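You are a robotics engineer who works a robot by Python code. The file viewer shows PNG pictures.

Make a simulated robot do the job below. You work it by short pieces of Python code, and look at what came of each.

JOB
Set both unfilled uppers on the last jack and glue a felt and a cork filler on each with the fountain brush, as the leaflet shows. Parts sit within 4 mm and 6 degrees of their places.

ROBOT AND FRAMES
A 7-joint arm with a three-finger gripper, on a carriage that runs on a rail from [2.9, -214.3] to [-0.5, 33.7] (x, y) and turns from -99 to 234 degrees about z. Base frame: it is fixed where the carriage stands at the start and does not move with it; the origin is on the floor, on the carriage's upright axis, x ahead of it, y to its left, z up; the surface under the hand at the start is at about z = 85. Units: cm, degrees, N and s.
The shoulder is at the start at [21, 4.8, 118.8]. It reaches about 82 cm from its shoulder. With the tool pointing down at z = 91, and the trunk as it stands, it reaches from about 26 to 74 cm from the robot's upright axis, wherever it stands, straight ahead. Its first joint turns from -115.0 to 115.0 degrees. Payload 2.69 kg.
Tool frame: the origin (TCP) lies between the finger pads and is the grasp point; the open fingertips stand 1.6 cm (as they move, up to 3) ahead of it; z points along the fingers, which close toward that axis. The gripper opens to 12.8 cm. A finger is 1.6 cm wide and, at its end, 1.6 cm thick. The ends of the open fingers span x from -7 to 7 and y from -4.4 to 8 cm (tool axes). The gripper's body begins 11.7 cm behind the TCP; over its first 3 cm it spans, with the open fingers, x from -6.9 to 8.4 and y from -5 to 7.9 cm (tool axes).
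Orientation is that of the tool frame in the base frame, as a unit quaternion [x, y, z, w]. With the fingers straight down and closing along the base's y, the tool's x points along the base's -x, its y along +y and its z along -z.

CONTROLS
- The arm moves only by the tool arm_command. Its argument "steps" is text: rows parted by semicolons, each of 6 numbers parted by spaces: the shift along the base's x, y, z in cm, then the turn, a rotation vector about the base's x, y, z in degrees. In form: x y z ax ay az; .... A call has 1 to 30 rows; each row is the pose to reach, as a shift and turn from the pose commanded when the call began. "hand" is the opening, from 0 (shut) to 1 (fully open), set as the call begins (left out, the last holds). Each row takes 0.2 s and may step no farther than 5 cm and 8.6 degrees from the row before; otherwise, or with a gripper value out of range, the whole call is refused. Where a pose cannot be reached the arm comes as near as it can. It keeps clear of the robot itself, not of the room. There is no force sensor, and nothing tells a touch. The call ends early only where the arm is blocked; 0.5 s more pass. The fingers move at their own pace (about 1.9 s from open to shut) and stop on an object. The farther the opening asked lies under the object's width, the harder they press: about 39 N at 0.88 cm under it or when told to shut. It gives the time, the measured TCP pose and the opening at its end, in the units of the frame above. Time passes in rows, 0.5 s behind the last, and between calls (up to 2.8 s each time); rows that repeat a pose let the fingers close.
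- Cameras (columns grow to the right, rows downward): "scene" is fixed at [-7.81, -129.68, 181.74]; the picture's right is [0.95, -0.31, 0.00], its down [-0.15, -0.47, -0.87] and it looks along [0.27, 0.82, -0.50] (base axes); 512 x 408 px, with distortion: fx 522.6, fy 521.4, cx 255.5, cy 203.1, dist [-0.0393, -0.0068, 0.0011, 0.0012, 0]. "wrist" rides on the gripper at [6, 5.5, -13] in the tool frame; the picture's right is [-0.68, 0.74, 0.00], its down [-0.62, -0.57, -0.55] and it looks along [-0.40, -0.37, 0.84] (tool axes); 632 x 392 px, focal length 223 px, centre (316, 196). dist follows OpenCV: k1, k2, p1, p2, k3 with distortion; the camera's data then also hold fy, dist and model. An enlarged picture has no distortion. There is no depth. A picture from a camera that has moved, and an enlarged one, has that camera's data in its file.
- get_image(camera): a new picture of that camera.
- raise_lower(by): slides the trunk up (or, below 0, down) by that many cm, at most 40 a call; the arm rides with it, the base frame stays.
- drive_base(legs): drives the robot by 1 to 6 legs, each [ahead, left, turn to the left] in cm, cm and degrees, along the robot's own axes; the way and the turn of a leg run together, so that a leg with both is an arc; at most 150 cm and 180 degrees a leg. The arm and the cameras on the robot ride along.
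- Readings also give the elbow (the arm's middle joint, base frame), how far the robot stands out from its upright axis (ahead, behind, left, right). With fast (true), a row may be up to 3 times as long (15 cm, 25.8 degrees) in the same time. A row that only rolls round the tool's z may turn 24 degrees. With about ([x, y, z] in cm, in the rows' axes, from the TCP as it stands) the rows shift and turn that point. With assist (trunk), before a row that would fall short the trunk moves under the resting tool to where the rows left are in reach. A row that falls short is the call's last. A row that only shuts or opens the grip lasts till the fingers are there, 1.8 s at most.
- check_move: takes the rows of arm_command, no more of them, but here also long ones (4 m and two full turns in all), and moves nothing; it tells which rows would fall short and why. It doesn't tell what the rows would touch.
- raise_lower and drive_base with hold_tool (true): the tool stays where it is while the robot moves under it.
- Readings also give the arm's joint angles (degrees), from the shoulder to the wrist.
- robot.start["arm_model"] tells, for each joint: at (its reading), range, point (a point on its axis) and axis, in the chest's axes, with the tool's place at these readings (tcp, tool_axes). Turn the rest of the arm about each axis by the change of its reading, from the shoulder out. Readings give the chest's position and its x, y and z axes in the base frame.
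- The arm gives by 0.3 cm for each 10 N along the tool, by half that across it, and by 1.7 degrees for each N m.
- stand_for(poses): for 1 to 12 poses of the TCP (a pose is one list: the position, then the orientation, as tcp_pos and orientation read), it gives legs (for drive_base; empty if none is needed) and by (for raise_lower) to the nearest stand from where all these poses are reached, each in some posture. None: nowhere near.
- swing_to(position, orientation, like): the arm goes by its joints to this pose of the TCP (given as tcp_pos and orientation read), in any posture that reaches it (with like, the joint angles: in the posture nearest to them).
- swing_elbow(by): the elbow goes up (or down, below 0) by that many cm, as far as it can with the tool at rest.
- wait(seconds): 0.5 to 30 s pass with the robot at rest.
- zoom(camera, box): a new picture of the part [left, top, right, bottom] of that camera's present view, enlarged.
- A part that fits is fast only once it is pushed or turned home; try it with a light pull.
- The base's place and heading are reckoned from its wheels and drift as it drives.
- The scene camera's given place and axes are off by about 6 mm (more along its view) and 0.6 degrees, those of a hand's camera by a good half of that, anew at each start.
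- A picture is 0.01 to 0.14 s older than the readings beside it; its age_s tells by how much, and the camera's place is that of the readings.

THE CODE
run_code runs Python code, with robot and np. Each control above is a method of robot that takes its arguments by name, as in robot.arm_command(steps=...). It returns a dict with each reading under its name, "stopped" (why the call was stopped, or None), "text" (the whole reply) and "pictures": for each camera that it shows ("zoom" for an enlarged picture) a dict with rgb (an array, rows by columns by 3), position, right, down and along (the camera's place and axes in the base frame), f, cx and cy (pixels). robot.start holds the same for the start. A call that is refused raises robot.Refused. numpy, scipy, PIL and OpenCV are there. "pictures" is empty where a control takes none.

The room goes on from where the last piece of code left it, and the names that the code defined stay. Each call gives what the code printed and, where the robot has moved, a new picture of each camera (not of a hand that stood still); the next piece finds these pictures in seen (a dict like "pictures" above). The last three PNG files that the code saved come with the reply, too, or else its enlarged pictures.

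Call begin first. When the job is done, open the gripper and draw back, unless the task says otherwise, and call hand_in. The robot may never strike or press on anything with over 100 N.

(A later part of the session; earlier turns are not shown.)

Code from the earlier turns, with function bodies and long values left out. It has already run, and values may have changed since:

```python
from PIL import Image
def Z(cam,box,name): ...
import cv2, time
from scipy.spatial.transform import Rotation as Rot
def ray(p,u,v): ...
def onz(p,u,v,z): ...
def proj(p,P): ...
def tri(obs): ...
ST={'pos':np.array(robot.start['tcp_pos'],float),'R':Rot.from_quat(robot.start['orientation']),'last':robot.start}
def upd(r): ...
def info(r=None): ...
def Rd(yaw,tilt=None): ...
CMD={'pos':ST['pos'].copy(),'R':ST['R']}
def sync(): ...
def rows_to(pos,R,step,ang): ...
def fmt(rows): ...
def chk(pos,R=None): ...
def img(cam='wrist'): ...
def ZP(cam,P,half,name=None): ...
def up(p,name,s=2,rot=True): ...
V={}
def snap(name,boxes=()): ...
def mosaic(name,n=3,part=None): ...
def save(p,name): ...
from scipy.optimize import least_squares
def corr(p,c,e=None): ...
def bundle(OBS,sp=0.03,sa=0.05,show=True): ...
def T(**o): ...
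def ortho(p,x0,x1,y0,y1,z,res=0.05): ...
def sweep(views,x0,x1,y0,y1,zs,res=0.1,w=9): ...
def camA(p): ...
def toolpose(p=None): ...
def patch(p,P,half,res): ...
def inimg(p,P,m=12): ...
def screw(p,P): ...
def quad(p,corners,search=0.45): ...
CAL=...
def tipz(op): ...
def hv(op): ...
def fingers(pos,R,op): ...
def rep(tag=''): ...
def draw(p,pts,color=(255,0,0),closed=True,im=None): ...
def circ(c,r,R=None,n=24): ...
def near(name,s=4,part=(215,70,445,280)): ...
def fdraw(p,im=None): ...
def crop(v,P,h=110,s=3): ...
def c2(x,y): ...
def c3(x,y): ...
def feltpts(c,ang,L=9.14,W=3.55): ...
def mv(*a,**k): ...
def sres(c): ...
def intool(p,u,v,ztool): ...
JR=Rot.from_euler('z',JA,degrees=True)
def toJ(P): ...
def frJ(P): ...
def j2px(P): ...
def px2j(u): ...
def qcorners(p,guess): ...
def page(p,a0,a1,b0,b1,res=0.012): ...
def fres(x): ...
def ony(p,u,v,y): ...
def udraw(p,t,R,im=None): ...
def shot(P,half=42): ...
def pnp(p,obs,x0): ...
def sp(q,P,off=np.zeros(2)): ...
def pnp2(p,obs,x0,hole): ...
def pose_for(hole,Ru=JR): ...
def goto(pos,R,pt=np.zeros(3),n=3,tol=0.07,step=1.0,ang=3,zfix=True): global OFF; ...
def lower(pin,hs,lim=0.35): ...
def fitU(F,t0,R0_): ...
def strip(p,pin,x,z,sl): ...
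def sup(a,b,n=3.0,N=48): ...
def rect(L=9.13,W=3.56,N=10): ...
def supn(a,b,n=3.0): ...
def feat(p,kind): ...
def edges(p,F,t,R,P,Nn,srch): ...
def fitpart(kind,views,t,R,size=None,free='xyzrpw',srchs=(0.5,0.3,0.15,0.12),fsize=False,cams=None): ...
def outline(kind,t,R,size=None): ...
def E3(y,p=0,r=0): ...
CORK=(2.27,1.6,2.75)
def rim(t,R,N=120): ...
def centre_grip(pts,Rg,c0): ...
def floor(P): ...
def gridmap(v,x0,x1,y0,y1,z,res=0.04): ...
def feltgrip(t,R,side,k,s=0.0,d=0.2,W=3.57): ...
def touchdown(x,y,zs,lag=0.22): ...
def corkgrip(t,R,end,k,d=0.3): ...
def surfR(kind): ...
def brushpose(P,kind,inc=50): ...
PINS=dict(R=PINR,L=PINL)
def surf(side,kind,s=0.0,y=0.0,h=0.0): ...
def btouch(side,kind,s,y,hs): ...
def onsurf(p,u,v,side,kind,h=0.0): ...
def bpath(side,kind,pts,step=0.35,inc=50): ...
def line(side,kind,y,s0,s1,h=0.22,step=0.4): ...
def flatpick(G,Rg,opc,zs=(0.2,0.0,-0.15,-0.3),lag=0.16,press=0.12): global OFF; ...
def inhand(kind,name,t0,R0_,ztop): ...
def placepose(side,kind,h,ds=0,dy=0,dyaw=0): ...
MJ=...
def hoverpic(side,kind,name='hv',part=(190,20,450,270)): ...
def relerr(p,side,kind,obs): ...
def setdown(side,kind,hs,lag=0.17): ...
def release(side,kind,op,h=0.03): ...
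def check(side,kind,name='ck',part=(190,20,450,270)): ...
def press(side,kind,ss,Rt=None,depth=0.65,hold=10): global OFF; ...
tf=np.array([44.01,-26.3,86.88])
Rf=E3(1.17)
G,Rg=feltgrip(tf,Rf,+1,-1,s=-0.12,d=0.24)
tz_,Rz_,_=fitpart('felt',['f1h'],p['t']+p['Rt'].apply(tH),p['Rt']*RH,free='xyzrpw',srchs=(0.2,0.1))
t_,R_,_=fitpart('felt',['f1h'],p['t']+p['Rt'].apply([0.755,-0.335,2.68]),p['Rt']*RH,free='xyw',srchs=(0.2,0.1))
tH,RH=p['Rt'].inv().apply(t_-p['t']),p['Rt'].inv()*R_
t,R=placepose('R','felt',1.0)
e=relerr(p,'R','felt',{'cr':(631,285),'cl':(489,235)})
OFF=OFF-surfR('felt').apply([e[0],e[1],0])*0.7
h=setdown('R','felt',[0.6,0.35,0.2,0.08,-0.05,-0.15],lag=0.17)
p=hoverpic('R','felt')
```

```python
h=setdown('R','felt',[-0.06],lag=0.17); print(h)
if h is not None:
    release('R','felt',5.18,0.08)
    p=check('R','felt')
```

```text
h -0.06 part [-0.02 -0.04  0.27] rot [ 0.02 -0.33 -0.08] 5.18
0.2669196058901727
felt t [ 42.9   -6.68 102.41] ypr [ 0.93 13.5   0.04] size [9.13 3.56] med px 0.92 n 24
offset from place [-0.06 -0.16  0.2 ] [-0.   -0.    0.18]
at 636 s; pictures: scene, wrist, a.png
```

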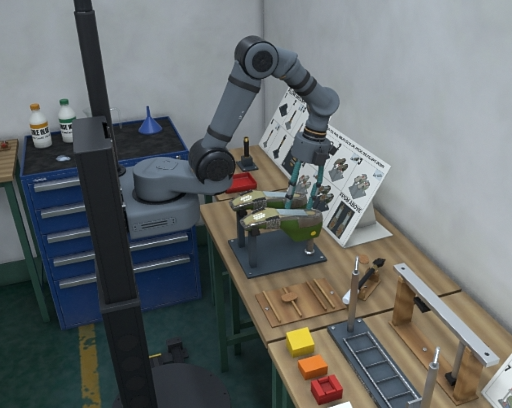

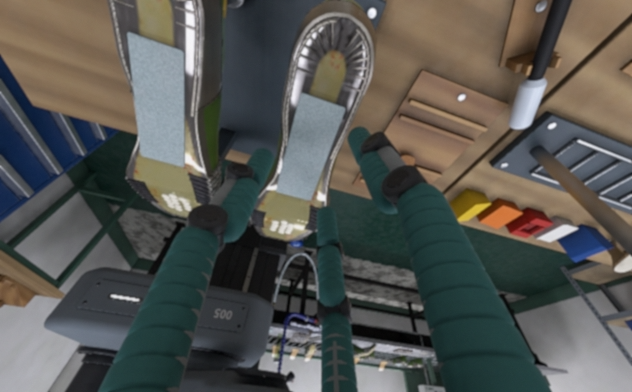

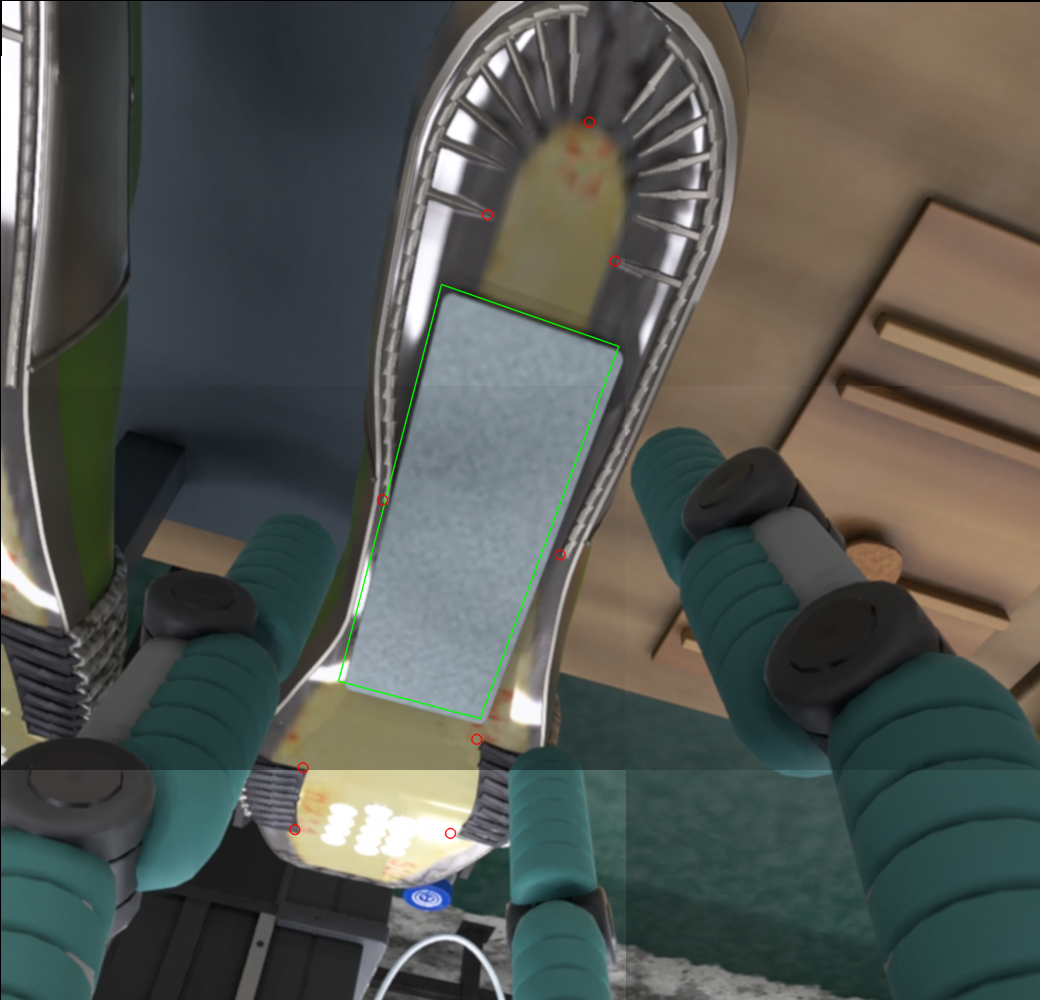

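```python
press('R','felt',[0,2.6,-2.6])
mv(hand=hv(8.0),hold=2,quiet=True)
p=check('R','felt'); info()
```

```text
at [ 43.36  -6.35 103.52] want [ 43.2   -6.52 103.46] rot [-0.07  0.07  0.08] OFF [ 0.11 -0.24  0.13] J [34.5, -38.9, 22.2, 117.9, -15.9, 62.7, 105.5]
press s 0 tips at [ 0.01 -0.01  0.22] give 0.57 open 0.24
press s 2.6 tips at [2.57 0.15 0.16] give 0.51 open 0.24
press s -2.6 tips at [-2.57  0.01  0.06] give 0.41 open 0.24
felt t [ 42.79  -6.6  102.43] ypr [ 1.52 13.5   0.18] size [9.13 3.56] med px 0.95 n 21
offset from place [-0.17 -0.08  0.2 ] [ 0.   -0.    0.75]
t 659.0 pos [44.5, -6.68, 108.56] q [0.855, 0.506, -0.103, -0.058] open 7.94 J [32.6, -36.0, 19.4, 115.2, -18.4, 69.4, 102.8] elb [32.21, -8.03, 149.57] stopped None
at 659 s; pictures: scene, wrist, a.png
```

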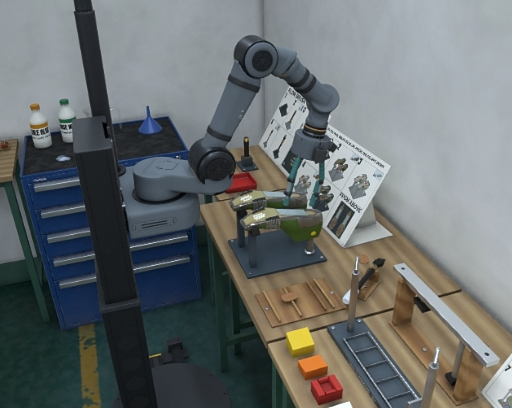

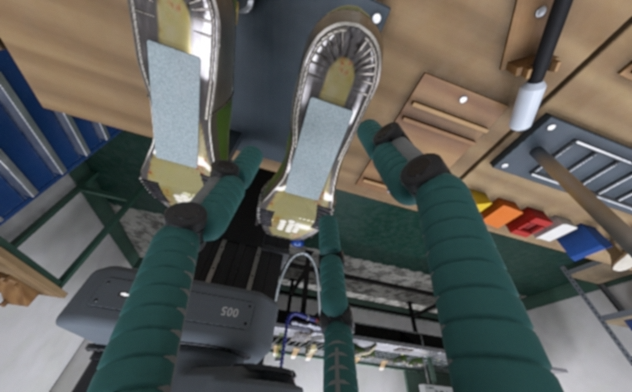

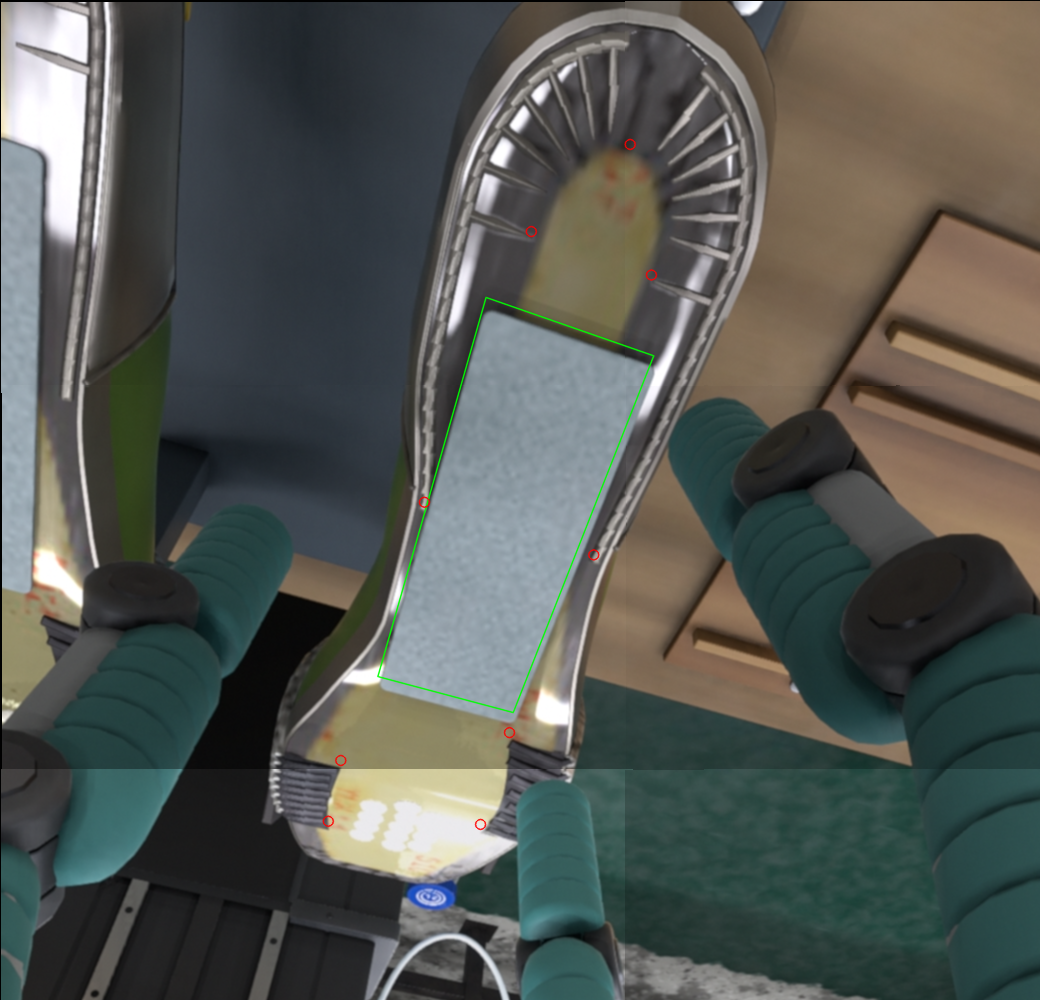

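```python
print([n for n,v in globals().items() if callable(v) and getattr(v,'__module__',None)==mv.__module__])
print(robot.start['arm_model'])
print(ST['last']['text'])
for side in 'RL':
    for yaw in (-210,-150,-90,-30,30,90):
        Rt=surfR('cork')*Rd(yaw); t=surf(side,'cork',0,0,0.3)-Rt.apply([0,0,2.7])
        r=robot.stand_for(poses=[list(t)+list(Rt.as_quat()),list(t+[-1,0,5])+list(Rt.as_quat())])
        print(side,yaw,r['text'][:200])
```

```text
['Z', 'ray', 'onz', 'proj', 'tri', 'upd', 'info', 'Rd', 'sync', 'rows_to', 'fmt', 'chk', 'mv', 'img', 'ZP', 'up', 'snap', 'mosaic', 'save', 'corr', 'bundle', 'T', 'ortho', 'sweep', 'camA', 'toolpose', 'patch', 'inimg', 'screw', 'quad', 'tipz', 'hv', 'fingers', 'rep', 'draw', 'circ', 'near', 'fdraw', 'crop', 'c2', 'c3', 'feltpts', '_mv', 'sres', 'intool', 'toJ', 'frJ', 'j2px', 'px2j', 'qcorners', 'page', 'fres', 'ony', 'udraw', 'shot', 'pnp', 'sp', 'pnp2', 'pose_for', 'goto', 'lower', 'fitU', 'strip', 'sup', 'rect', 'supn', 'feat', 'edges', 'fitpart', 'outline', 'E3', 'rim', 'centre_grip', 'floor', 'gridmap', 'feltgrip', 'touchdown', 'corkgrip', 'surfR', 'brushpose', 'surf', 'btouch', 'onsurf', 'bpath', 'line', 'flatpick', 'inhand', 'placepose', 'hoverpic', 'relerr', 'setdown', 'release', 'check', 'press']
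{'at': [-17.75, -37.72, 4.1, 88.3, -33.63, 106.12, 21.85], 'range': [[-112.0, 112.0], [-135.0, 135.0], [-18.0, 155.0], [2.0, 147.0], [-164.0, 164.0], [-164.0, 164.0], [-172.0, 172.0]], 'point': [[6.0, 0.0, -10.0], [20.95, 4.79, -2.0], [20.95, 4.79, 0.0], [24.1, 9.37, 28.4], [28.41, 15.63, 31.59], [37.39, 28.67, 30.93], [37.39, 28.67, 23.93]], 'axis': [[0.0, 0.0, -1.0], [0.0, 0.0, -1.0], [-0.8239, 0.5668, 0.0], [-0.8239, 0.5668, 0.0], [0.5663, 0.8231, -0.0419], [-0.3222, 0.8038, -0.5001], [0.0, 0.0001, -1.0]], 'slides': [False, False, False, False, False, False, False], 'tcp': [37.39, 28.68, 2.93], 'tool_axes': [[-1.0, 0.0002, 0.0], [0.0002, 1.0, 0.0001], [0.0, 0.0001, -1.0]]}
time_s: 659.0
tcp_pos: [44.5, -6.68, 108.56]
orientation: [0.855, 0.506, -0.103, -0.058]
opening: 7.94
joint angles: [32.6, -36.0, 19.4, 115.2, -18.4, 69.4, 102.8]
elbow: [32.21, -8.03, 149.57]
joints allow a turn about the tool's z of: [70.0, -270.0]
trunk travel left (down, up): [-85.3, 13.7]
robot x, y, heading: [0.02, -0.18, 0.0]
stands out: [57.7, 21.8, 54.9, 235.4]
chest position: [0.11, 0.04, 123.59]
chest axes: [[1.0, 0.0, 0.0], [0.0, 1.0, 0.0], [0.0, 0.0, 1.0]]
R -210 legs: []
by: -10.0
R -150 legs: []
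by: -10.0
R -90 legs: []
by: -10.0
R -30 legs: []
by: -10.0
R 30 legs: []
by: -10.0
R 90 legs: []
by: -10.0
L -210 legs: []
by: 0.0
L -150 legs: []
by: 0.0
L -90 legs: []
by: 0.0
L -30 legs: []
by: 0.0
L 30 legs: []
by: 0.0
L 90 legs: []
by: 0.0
at 659 s; pictures: scene, wrist
```

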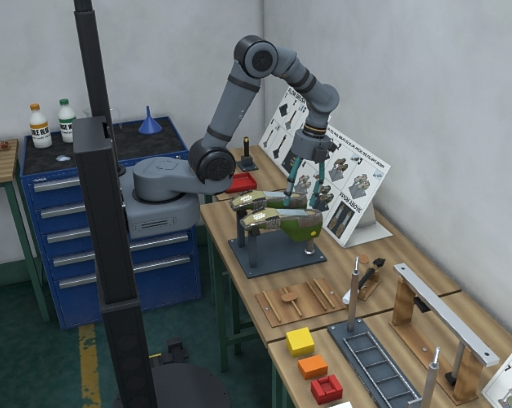

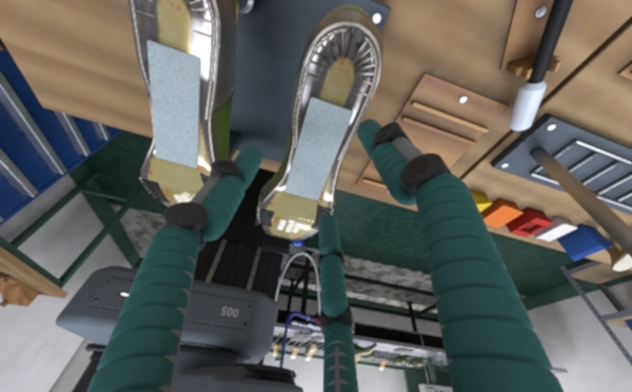

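```python
OFF=np.zeros(3)
mv([44,-6.7,111.5],quiet=True,hand=hv(6.5))
Rt=surfR('cork')*Rd(-90); t=surf('R','cork',0,0,4.0)-Rt.apply([0,0,2.9]); print(t)
chk([40,-6.7,111.5],Rd(-90))
mv([40,-6.7,111.5],Rd(-90),step=2,ang=4,quiet=True); info()
r=chk(t,Rt)
```

```text
[ 31.21  -6.71 109.92]
every row is in reach
t 661.9 pos [39.84, -6.48, 111.34] q [0.706, 0.708, 0.0, 0.002] open 6.47 J [40.2, -49.7, -1.8, 133.9, -15.1, 55.8, 84.7] elb [20.59, -9.49, 152.47] stopped None
every row is in reach
at 662 s; pictures: scene, wrist
```

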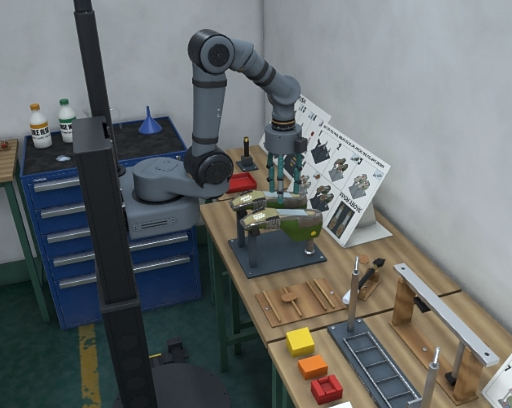

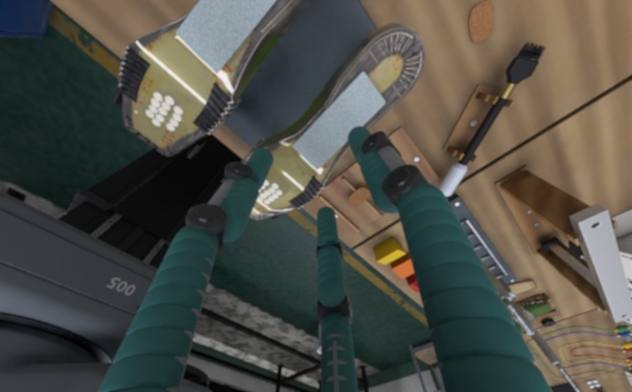

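```python
AM=robot.start['arm_model']
def FK(J,chest):
    T=np.eye(4); pts=[]
    for j in range(7):
        a=np.array(AM['axis'][j],float);a/=np.linalg.norm(a);p0=np.array(AM['point'][j],float)
        pts.append((T@np.r_[p0,1])[:3]+chest)
        M=np.eye(4);Rj=Rot.from_rotvec(a*np.radians(J[j]-AM['at'][j])).as_matrix();M[:3,:3]=Rj;M[:3,3]=p0-Rj@p0;T=T@M
    return (T@np.r_[AM['tcp'],1])[:3]+chest,Rot.from_matrix(T[:3,:3]@np.array(AM['tool_axes']).T),np.array(pts)
ch=np.array(ST['last']['chest position']); print(FK(ST['last']['joint angles'],ch)[0],ST['last']['tcp_pos'])
lo,hi=np.array(AM['range']).T
def IK(t,R,j1,chest,J0):
    def f(x):
        tt,RR,_=FK(np.r_[j1,x],chest); return np.r_[tt-t,(RR*R.inv()).as_rotvec(degrees=True)*0.3]
    s=least_squares(f,np.clip(J0[1:],lo[1:]+.1,hi[1:]-.1),bounds=(lo[1:],hi[1:])); return np.r_[j1,s.x],np.linalg.norm(s.fun)
for side in 'RL':
  for h in (0.3,4):
    Rt=surfR('cork')*Rd(-90); t=surf(side,'cork',0,0,h)-Rt.apply([0,0,2.9])
    for j1 in (-105,-90,-75,-60,45,60,75,90,105):
        J,e=IK(t,Rt,j1,ch,np.array([j1,-110*np.sign(j1),5,130,0,40,90]))
        if e<0.05: print(side,h,np.round(J))
```

```text
[ 39.89  -6.49 111.37] [39.84, -6.48, 111.34]
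R 0.3 [-75. 128.  15. 128.   8.  36.  13.]
R 0.3 [-60. 118.  10. 137.  11.  34.   6.]
R 0.3 [  90. -113.    7.  141.  -18.   26.  116.]
R 0.3 [ 105. -124.   13.  132.  -15.   29.  107.]
R 4 [-75. 129.   9. 125.   2.  46.  13.]
R 4 [-60. 119.   4. 133.   4.  45.   7.]
R 4 [  75. -103.   -7.  146.  -19.   37.  115.]
R 4 [  90. -114.    0.  138.  -18.   38.  110.]
R 4 [ 105. -124.    6.  130.  -16.   39.  103.]
L 0.3 [-105.  128.   14.  131.    2.   30.   50.]
L 0.3 [-90. 118.   8. 139.   6.  27.  43.]
L 0.3 [  60. -116.    7.  141.  -28.   31.  154.]
L 0.3 [  75. -126.   12.  133.  -26.   34.  146.]
L 0.3 [  90. -135.   17.  125.  -24.   36.  137.]
L 4 [-105.  128.    7.  128.   -2.   40.   49.]
L 4 [-90. 119.   1. 136.  -0.  39.  43.]
L 4 [-75. 108.  -6. 144.   1.  38.  37.]
L 4 [  45. -106.   -7.  145.  -27.   43.  152.]
L 4 [  60. -117.    0.  137.  -26.   43.  147.]
L 4 [  75. -127.    6.  130.  -25.   44.  140.]
at 662 s; pictures: none, as the robot has not moved
```

```python
Rt=surfR('cork')*Rd(-90); t=surf('R','cork',0,0,4.0)-Rt.apply([0,0,2.9])
mv([35.5,-6.7,111.0],Rd(-90,[0,-5,0]),step=0.7,ang=1,quiet=True); info()
mv(t,Rt,step=0.6,ang=1,hold=1,quiet=True); info(); rep()
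p=near('dryR',4,(190,40,450,280)); im=draw(p,outline('cork',surf('R','cork'),surfR('cork')),(0,255,0))
for n,m in MJ.items():
    u,v=proj(corr(p,CAL),PINS['R']+JR.apply(m)); cv2.circle(im,(int(u*16),int(v*16)),5*16,(255,0,0),1,cv2.LINE_AA,4); print(n,(round(u),round(v)),end=' ')
G,Rg,op=corkgrip(surf('R','cork',0,0,0.3),surfR('cork'),1,0)
for f in fingers(G,Rg,op): im=draw(p,circ(f,0.8,Rg),(0,255,255),im=im)
save(im,'a.png')
```

```text
t 663.6 pos [35.45, -6.62, 110.86] q [0.706, 0.707, 0.032, 0.03] open 6.47 J [50.0, -67.7, -9.7, 144.1, -14.6, 47.6, 96.6] elb [15.1, -12.5, 152.6] stopped None
t 666.3 pos [31.08, -6.65, 109.92] q [0.7, 0.708, 0.067, 0.066] open 6.47 J [71.3, -99.9, -9.3, 147.8, -19.0, 37.4, 116.0] elb [9.91, -15.29, 152.55] stopped None
 cmd [ 31.21  -6.71 109.92] is [ 31.05  -6.72 109.82] err [-0.15 -0.   -0.1 ] rot [-0.05  0.17 -0.25] open 6.47
rh (740, 338) rt (608, 485) lh (540, 284) lt (404, 422) sr (909, 168) sl (808, 8) cr (1063, -68) cl (1012, -179) heel (1102, -190)
at 666 s; pictures: scene, wrist, a.png
```

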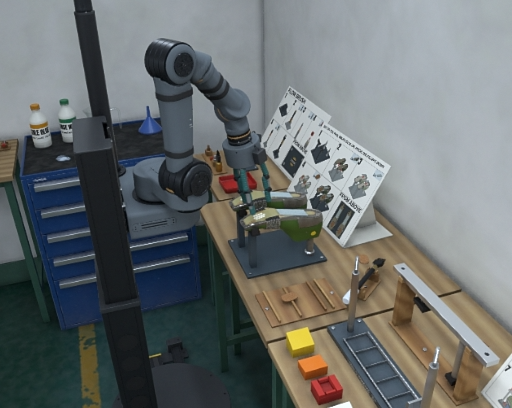

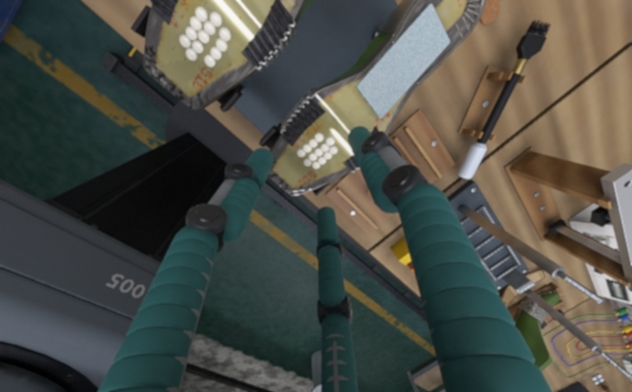

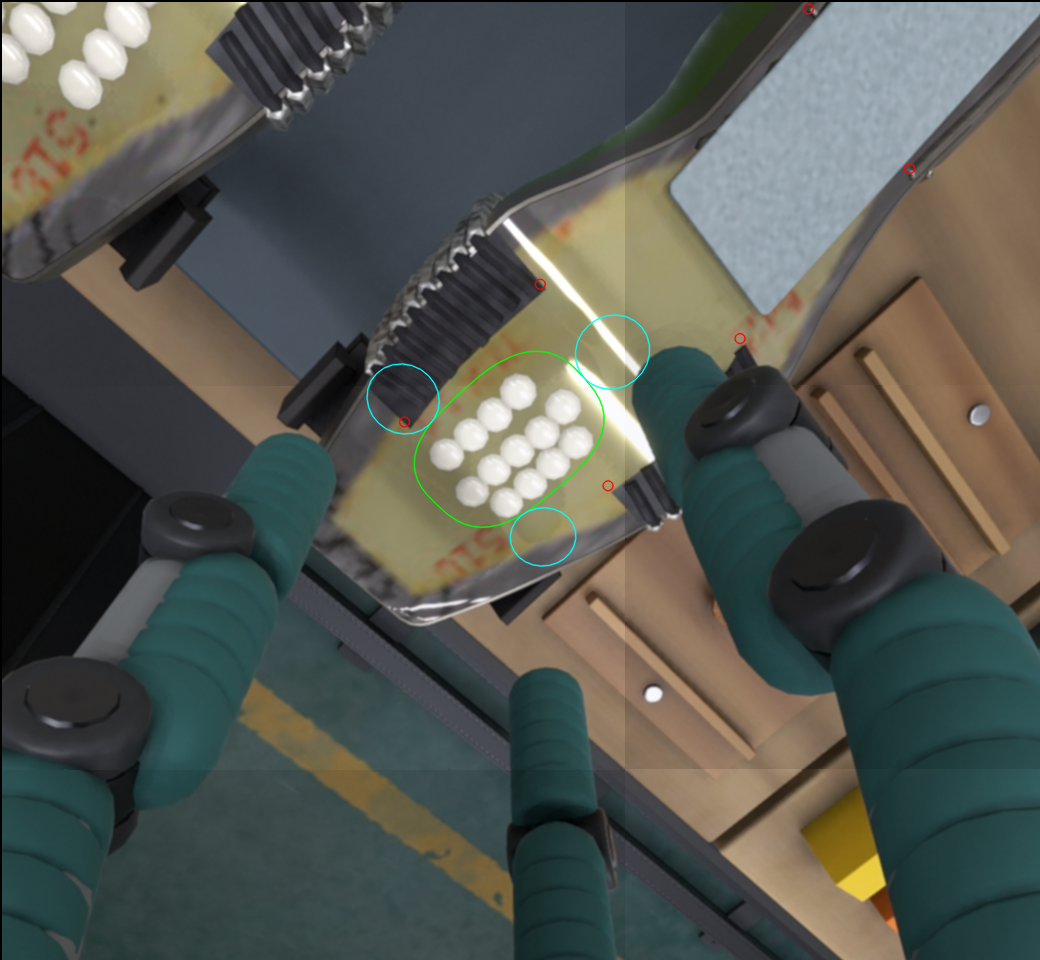

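```python
r=robot.swing_elbow(by=-0.7); print(r['text'])
```

```text
time_s: 667.5
tcp_pos: [31.12, -6.66, 109.92]
orientation: [0.701, 0.707, 0.067, 0.066]
opening: 6.47
joint angles: [91.5, -115.3, 0.8, 137.1, -17.6, 37.5, 109.9]
elbow: [9.25, -14.5, 152.32]
trunk travel left (down, up): [-85.3, 13.7]
robot x, y, heading: [0.02, -0.18, 0.0]
stands out: [36.5, 21.9, 54.9, 235.4]
chest position: [0.12, -0.14, 123.62]
chest axes: [[1.0, 0.0, -0.0004], [0.0, 1.0, 0.0001], [0.0004, -0.0001, 1.0]]
at 667 s; pictures: scene, wrist
```

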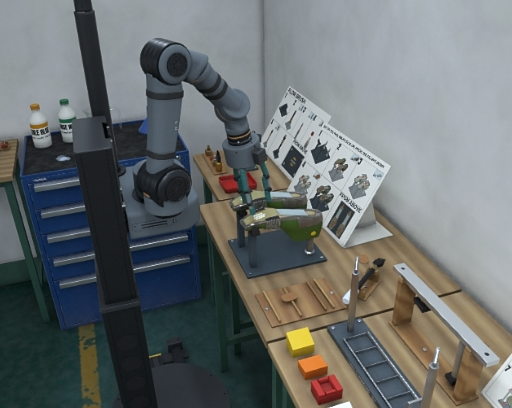

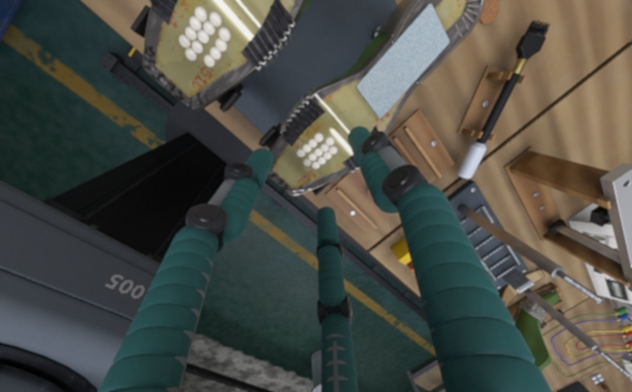

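```python
upd(r); sync()
Rk2=E3(5.6); tk2=np.array([35.13,-24.73,86.95])
G,Rg,op=corkgrip(tk2,Rk2,1,0); print(G,op)
mv([33,-6.7,111.5],Rd(-90,[0,-8,0]),step=1.5,ang=2,quiet=True,hand=hv(5.0))
mv([G[0],G[1],110],Rg,step=1.5,ang=2,quiet=True); info()
chk(G+[0,0,3],Rg)
mv(G+[0,0,7],Rg,step=1.5,quiet=True); info()
p=near('k2a',5,(245,85,385,245))
t1,R1,_=fitpart('cork',['k2a'],tk2,Rk2,free='xyw')
im=draw(p,outline('cork',t1,R1),im=fdraw(p))
for f in fingers(G,Rg,5.0): im=draw(p,circ(f,0.8,Rg),(0,255,0),im=im)
save(im,'a.png')
```

```text
[ 35.49 -24.69  89.65] 3.8211303640321117
t 671.4 pos [35.44, -24.73, 109.8] q [0.671, 0.741, 0.002, 0.0] open 4.96 J [91.0, -73.7, 15.6, 114.8, -15.0, 58.0, 51.3] elb [16.33, -19.26, 150.2] stopped None
every row is in reach
t 673.6 pos [35.44, -24.85, 96.49] q [0.671, 0.741, 0.002, 0.0] open 4.96 J [94.6, -77.8, 35.9, 120.9, -6.2, 26.9, 60.1] elb [23.44, -21.15, 144.48] stopped None
cork t [ 35.11 -24.68  86.95] ypr [4.88 0.   0.  ] size [2.27 1.6  2.75] med px 0.71 n 35
at 674 s; pictures: scene, wrist, a.png
```

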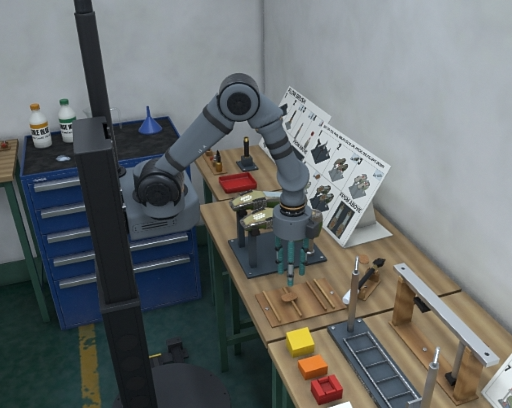

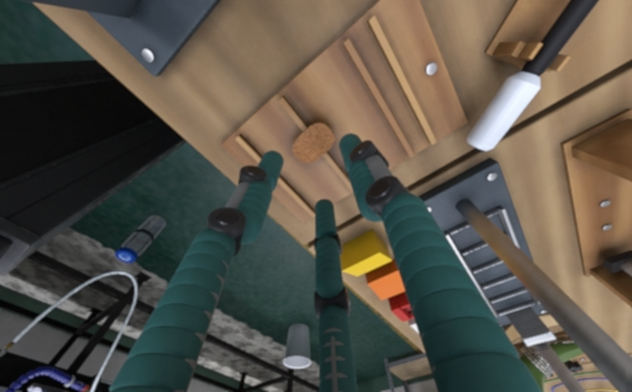

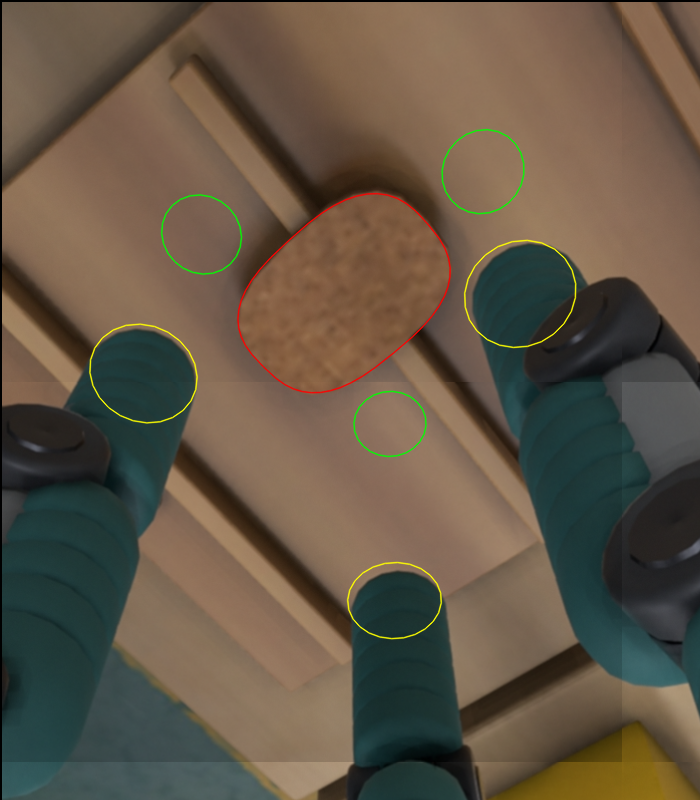

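```python
G,Rg,op=corkgrip(t1,R1,1,0)
OFF=np.zeros(3); mv(G+[0,0,4],Rg,step=1.0,quiet=True); goto(G+[0,0,1.3],Rg,step=1.0,n=2,tol=0.08)
p=near('k2b',5,(245,85,385,245))
t2,R2,_=fitpart('cork',['k2b'],t1,R1,free='xyw')
t3,R3,_=fitpart('cork',['k2a','k2b'],t1,R1,free='xyzw')
t4,R4,_=fitpart('cork',['k2a','k2b'],t1,R1,free='xyzrpw')
im=draw(p,outline('cork',t2,R2),im=fdraw(p))
for f in fingers(G,Rg,5.0): im=draw(p,circ(f,0.8,Rg),(0,255,0),im=im)
save(im,'a.png')
```

```text
at [ 35.52 -24.66  90.95] want [ 35.47 -24.65  90.95] rot [ 0.07 -0.63  0.26] OFF [-0.07  0.08  0.14] J [95.5, -79.0, 45.9, 120.3, -2.8, 15.4, 63.5]
cork t [ 35.24 -24.84  86.95] ypr [4.69 0.   0.  ] size [2.27 1.6  2.75] med px 0.77 n 35
cork t [ 35.47 -24.37  87.89] ypr [4.86 0.   0.  ] size [2.27 1.6  2.75] med px 1.58 n 63
cork t [ 35.43 -24.25  87.93] ypr [  9.02 -10.84 -14.46] size [2.27 1.6  2.75] med px 1.08 n 66
at 676 s; pictures: scene, wrist, a.png
```

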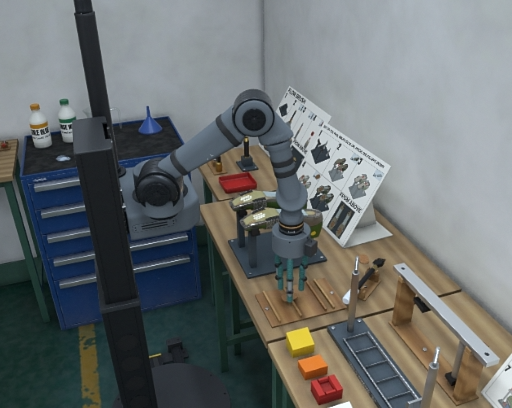

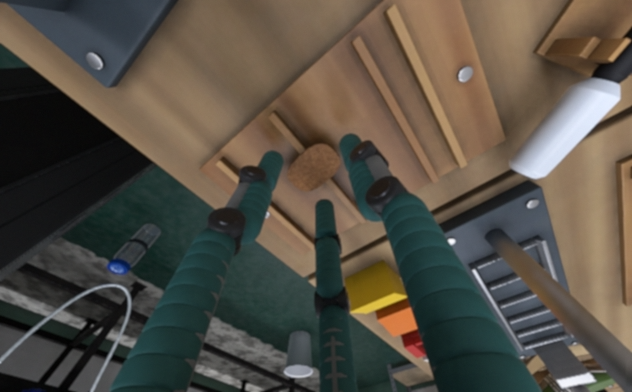

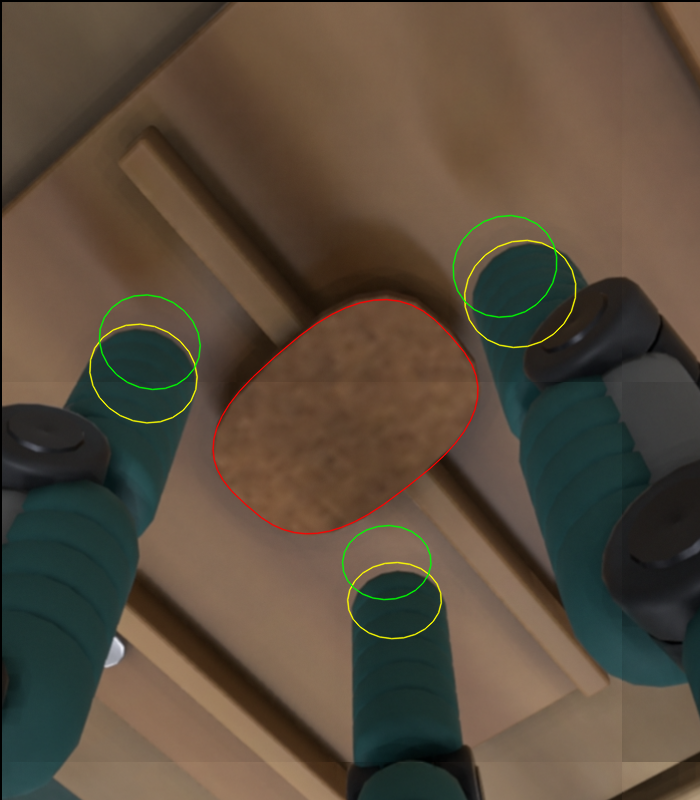

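```python
tk=np.array([35.2,-24.76,87.0]); Rk=E3(4.8)
G,Rg,op=corkgrip(tk,Rk,1,0,d=0.32)
goto(G+[0,0,0.5],Rg,step=0.4,n=0); goto(G,Rg,step=0.25,n=1,tol=0.08)
p=near('k2c',5,(245,85,385,245))
t2,R2,_=fitpart('cork',['k2c'],tk,Rk,free='xyw')
t3,R3,_=fitpart('cork',['k2c'],t2,R2,free='xyzw',srchs=(0.15,0.1))
print('tool',p['t'],'want',corkgrip(t2,R2,1,0,d=0.32)[0])
save(draw(p,outline('cork',t2,R2),im=fdraw(p)),'a.png')
```

```text
at [ 35.52 -24.66  90.27] want [ 35.56 -24.73  90.18] rot [ 0.16 -0.52  0.33] OFF [-0.07  0.08  0.14] J [95.4, -78.9, 47.3, 119.8, -2.5, 14.3, 63.6]
at [ 35.48 -24.56  89.81] want [ 35.56 -24.73  89.68] rot [ 0.12 -0.51  0.3 ] OFF [ 0.01 -0.    0.18] J [95.4, -78.9, 48.2, 119.6, -2.2, 13.5, 63.8]
cork t [ 35.12 -24.71  87.  ] ypr [4.53 0.   0.  ] size [2.27 1.6  2.75] med px 1.06 n 35
cork t [ 35.26 -24.54  87.3 ] ypr [7.02 0.   0.  ] size [2.27 1.6  2.75] med px 0.59 n 35
tool [ 35.48 -24.56  89.81] want [ 35.48 -24.68  89.68]
at 678 s; pictures: scene, wrist, a.png
```

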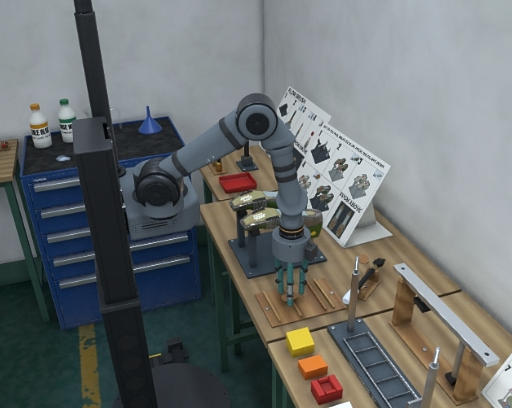

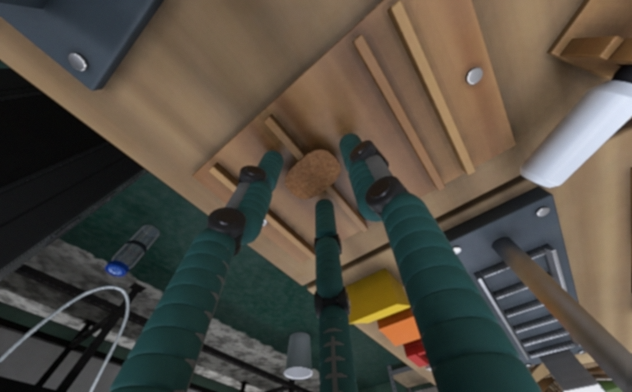

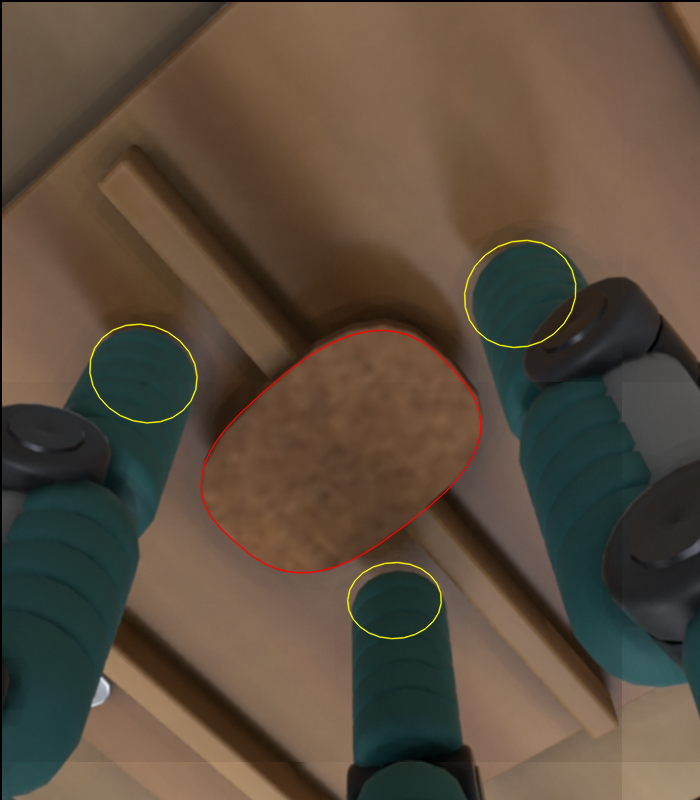

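```python
mv(CMD['pos']+[0,-0.08,-0.1],hold=1,quiet=True); rep()
mv(hand=hv(3.3),hold=2,quiet=True); rep()
mv(CMD['pos']+[0,0,1.6],step=0.4,quiet=True); rep()
tH,RH=inhand('cork','k2h',Rg.inv().apply(tk-G),Rg.inv()*Rk,2.68)
p=V['k2h']
tz_,Rz_,_=fitpart('cork',['k2h'],p['t']+p['Rt'].apply(tH),p['Rt']*RH,free='xyzw',srchs=(0.2,0.1))
print(p['Rt'].inv().apply(tz_-p['t']))
```

```text
cmd [ 35.57 -24.81  89.75] is [ 35.55 -24.74  89.53] err [-0.02  0.07 -0.22] rot [ 0.16 -0.57  0.33] open 4.96
 cmd [ 35.57 -24.81  89.75] is [ 35.55 -24.73  89.54] err [-0.02  0.08 -0.21] rot [ 0.15 -0.57  0.33] open 3.69
 cmd [ 35.57 -24.81  91.35] is [ 35.5  -24.89  91.19] err [-0.07 -0.07 -0.16] rot [ 0.12 -0.62  0.28] open 3.69
cork t [ 35.16 -24.86  88.51] ypr [10.72 -0.64  0.  ] size [2.27 1.6  2.75] med px 1.36 n 31
in tool [ 0.06 -0.37  2.68] vs [-0.   -0.36  2.68] turn [0.   0.   5.64]
cork t [ 35.25 -24.77  88.72] ypr [ 9.98 -0.63  0.01] size [2.27 1.6  2.75] med px 1.16 n 36
[ 0.14 -0.27  2.47]
at 681 s; pictures: scene, wrist, a.png
```

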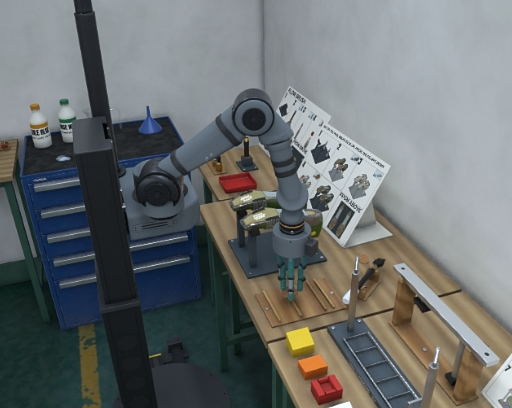

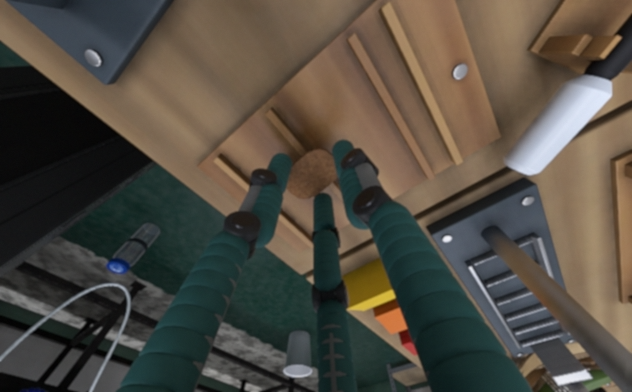

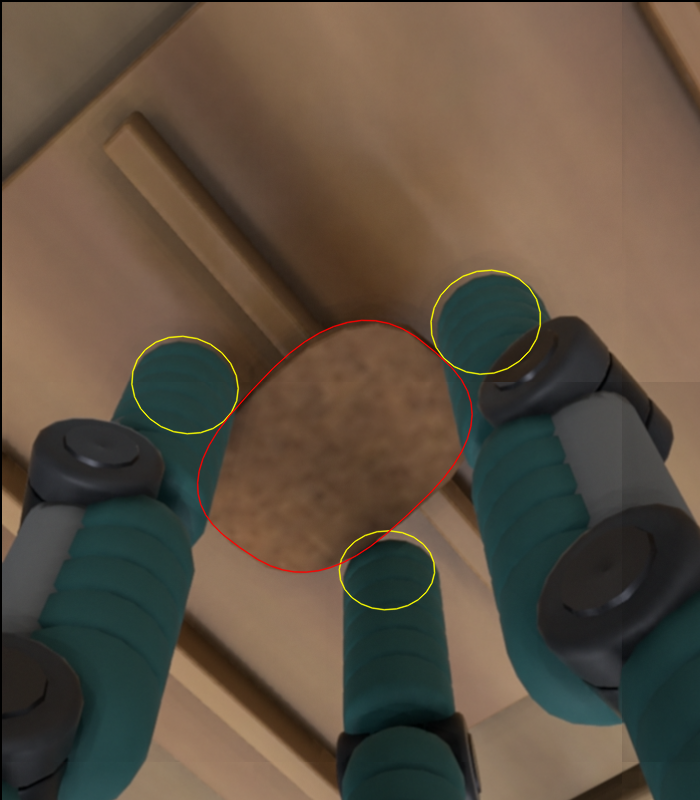

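```python
mv([35.5,-24.8,98],step=1.2,quiet=True)
mv([35.0,-23,111],step=1.5,quiet=True); info()
mv([33.0,-15,111],Rd(-90,[0,-8,0]),step=1.2,ang=1.5,quiet=True); info()
p=near('k2i',6,(270,130,356,215))
im=draw(p,outline('cork',p['t']+p['Rt'].apply(tH),p['Rt']*RH))
save(np.hstack([p['rgb'],im]),'a.png')
```

```text
t 685.1 pos [35.02, -22.8, 110.84] q [0.674, 0.739, 0.002, 0.0] open 3.69 J [86.3, -71.6, 10.5, 118.8, -15.5, 59.1, 54.1] elb [15.46, -17.84, 150.9] stopped None
t 686.9 pos [32.98, -14.96, 110.89] q [0.704, 0.707, 0.051, 0.048] open 3.69 J [84.5, -85.8, -2.5, 135.9, -11.5, 44.8, 79.2] elb [9.8, -15.8, 152.36] stopped None
at 687 s; pictures: scene, wrist, a.png
```

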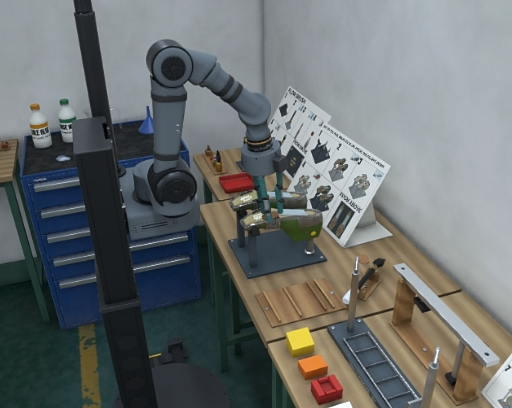

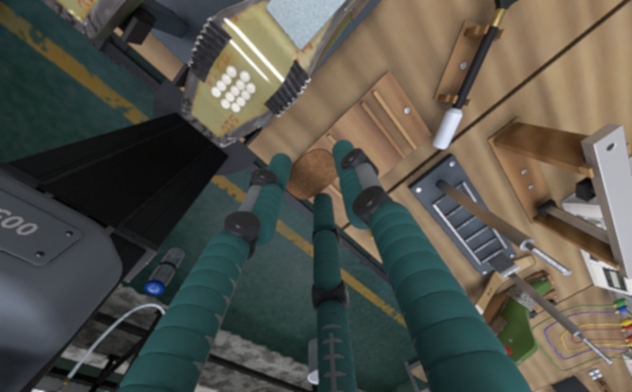

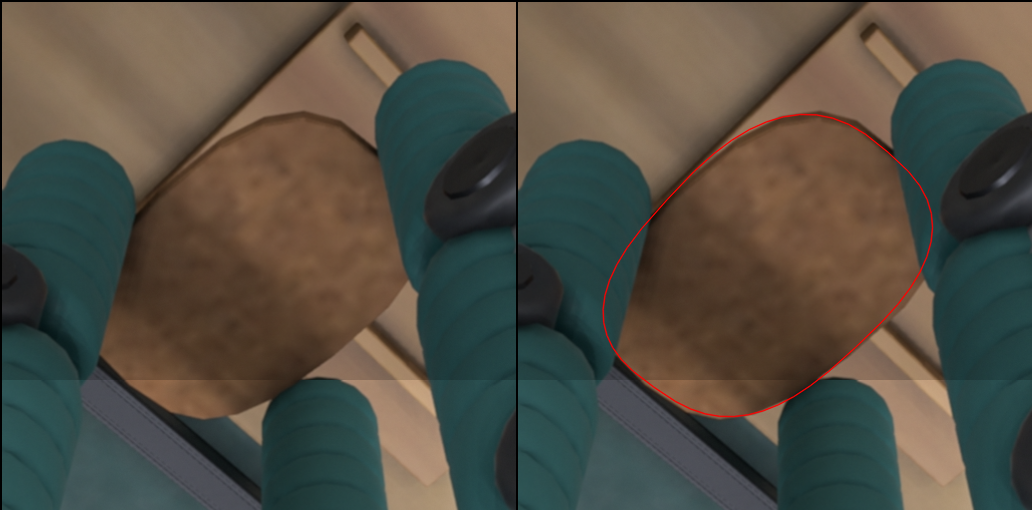

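```python
def fitpts(p,uv,t0,R0_,free='xyzw'):
    pc=corr(p,CAL); uv=np.array(uv,float); P=sup(*CORK,N=720); mask=np.array([c in free for c in 'xyzrpw'])
    from scipy.spatial import cKDTree
    def un(x):
        d=np.zeros(6);d[mask]=x;return t0+R0_.apply(d[:3]),R0_*Rot.from_rotvec(d[3:],degrees=True)
    def f(x):
        t,R=un(x);a=proj(pc,t+R.apply(P));k=cKDTree(a).query(uv)[1];tg=a[(k+2)%len(a)]-a[k-2];n=np.c_[tg[:,1],-tg[:,0]];n/=np.linalg.norm(n,axis=1)[:,None];return ((uv-a[k])*n).sum(1)
    s=least_squares(f,np.zeros(mask.sum()),diff_step=None,x_scale=np.array([.1,.1,.1,1,1,1])[mask],loss='soft_l1',f_scale=1.5); t,R=un(s.x)
    print('rms',np.sqrt((s.fun**2).mean()).round(2),'delta',s.x); return t,R
uv=[(137,219),(170,189),(205,158),(235,135),(268,120),(304,118),(340,130),(378,159),(406,284),(385,308),(355,337),(320,363),(290,383),(265,401),(235,413),(205,418),(170,411),(135,392),(103,360)]
for fr in ('xyw','xyzw','xyzrpw'):
    t_,R_=fitpts(p,uv,p['t']+p['Rt'].apply(tH),p['Rt']*RH,fr); print(fr,p['Rt'].inv().apply(t_-p['t']),(p['Rt'].inv()*R_).as_euler('ZYX',degrees=True))
t_,R_=fitpts(p,uv,p['t']+p['Rt'].apply(tH),p['Rt']*RH,'xyzw')
im=draw(p,outline('cork',t_,R_)); 
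for u in uv: cv2.circle(im,u,2,(0,255,0),-1)
Image.fromarray(im).resize((1032,1020),Image.LANCZOS).save('a.png')
```

```text
rms 2.18 delta [-0.02 -0.03 -3.79]
xyw [ 0.02 -0.39  2.68] [ 88.15   0.   180.  ]
rms 2.13 delta [ 0.01  0.01  0.09 -4.3 ]
xyzw [ 0.06 -0.36  2.59] [  88.66    0.   -180.  ]
rms 1.74 delta [-0.05 -0.07 -0.09  0.36  2.8  -5.61]
xyzrpw [-0.02 -0.42  2.77] [  89.96   -2.81 -179.77]
rms 2.13 delta [ 0.01  0.01  0.09 -4.3 ]
at 687 s; pictures: a.png
```

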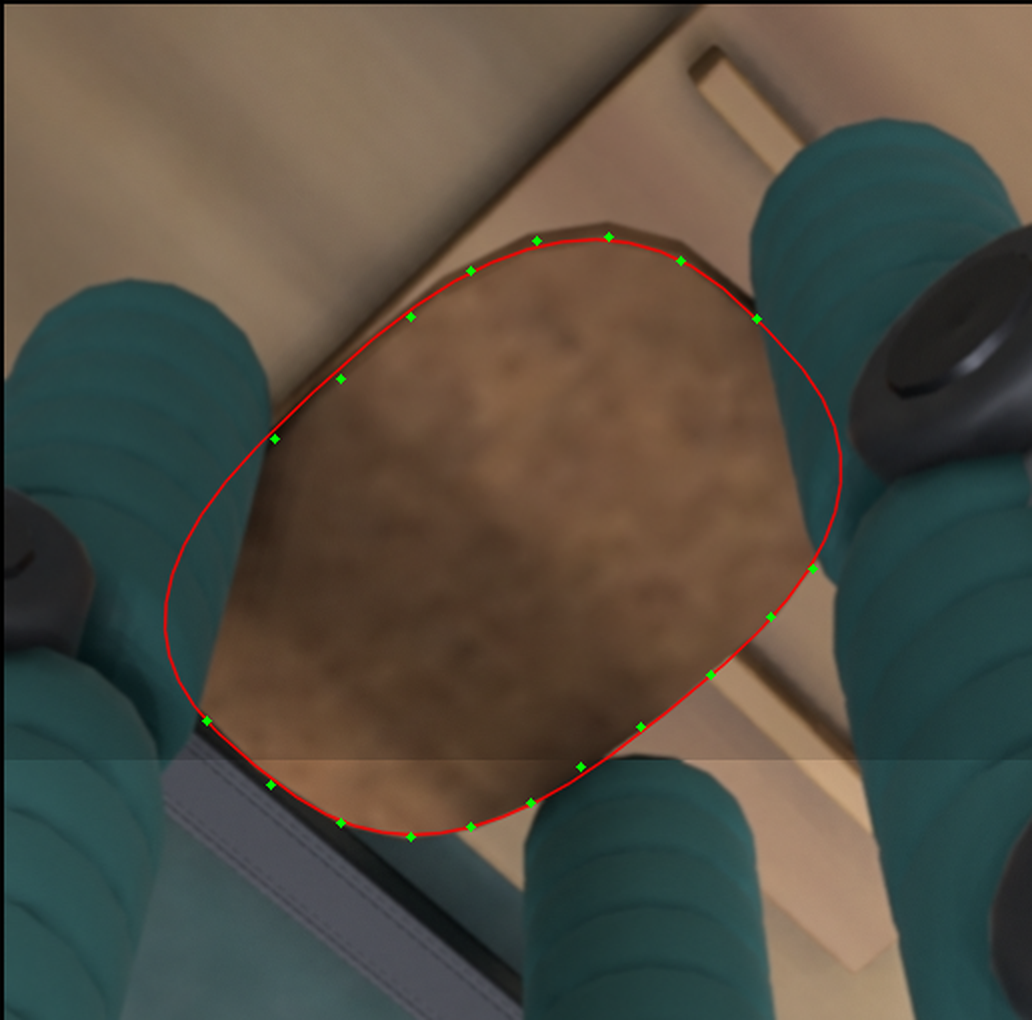

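```python
tH,RH=p['Rt'].inv().apply(t_-p['t']),p['Rt'].inv()*R_
OFF=np.zeros(3)
t,R=placepose('R','cork',4.0); print(t,R.as_euler('ZYX',degrees=True)); chk(t,R)
mv(t,R,step=0.8,ang=1,quiet=True); info()
if ST['last']['joint angles'][3]>140:
    r=upd(robot.swing_elbow(by=-0.7)); sync(); info()
t,R=placepose('R','cork',1.0); goto(t,R,tH,step=0.6)
p=hoverpic('R','cork',part=(215,50,425,260))
```

```text
[ 31.57  -6.78 109.98] [ 89.43  -0.26 169.  ]
every row is in reach
t 689.5 pos [31.47, -6.77, 109.94] q [0.707, 0.701, 0.07, 0.067] open 3.69 J [89.4, -113.2, 0.3, 137.3, -17.7, 37.8, 110.9] elb [9.53, -14.36, 152.3] stopped None
at [ 32.24  -6.68 104.41] want [ 32.27  -6.7  104.43] rot [-0.06 -0.34  0.06] OFF [ 0.05 -0.02  0.09] J [90.4, -113.3, 6.1, 139.4, -17.7, 28.2, 115.5]
rh (648, 353) rt (502, 518) lh (419, 300) lt (271, 454) sr (836, 157) sl (719, -19) cr (1005, -112) cl (948, -236) heel (1049, -251)
at 692 s; pictures: scene, wrist, a.png
```

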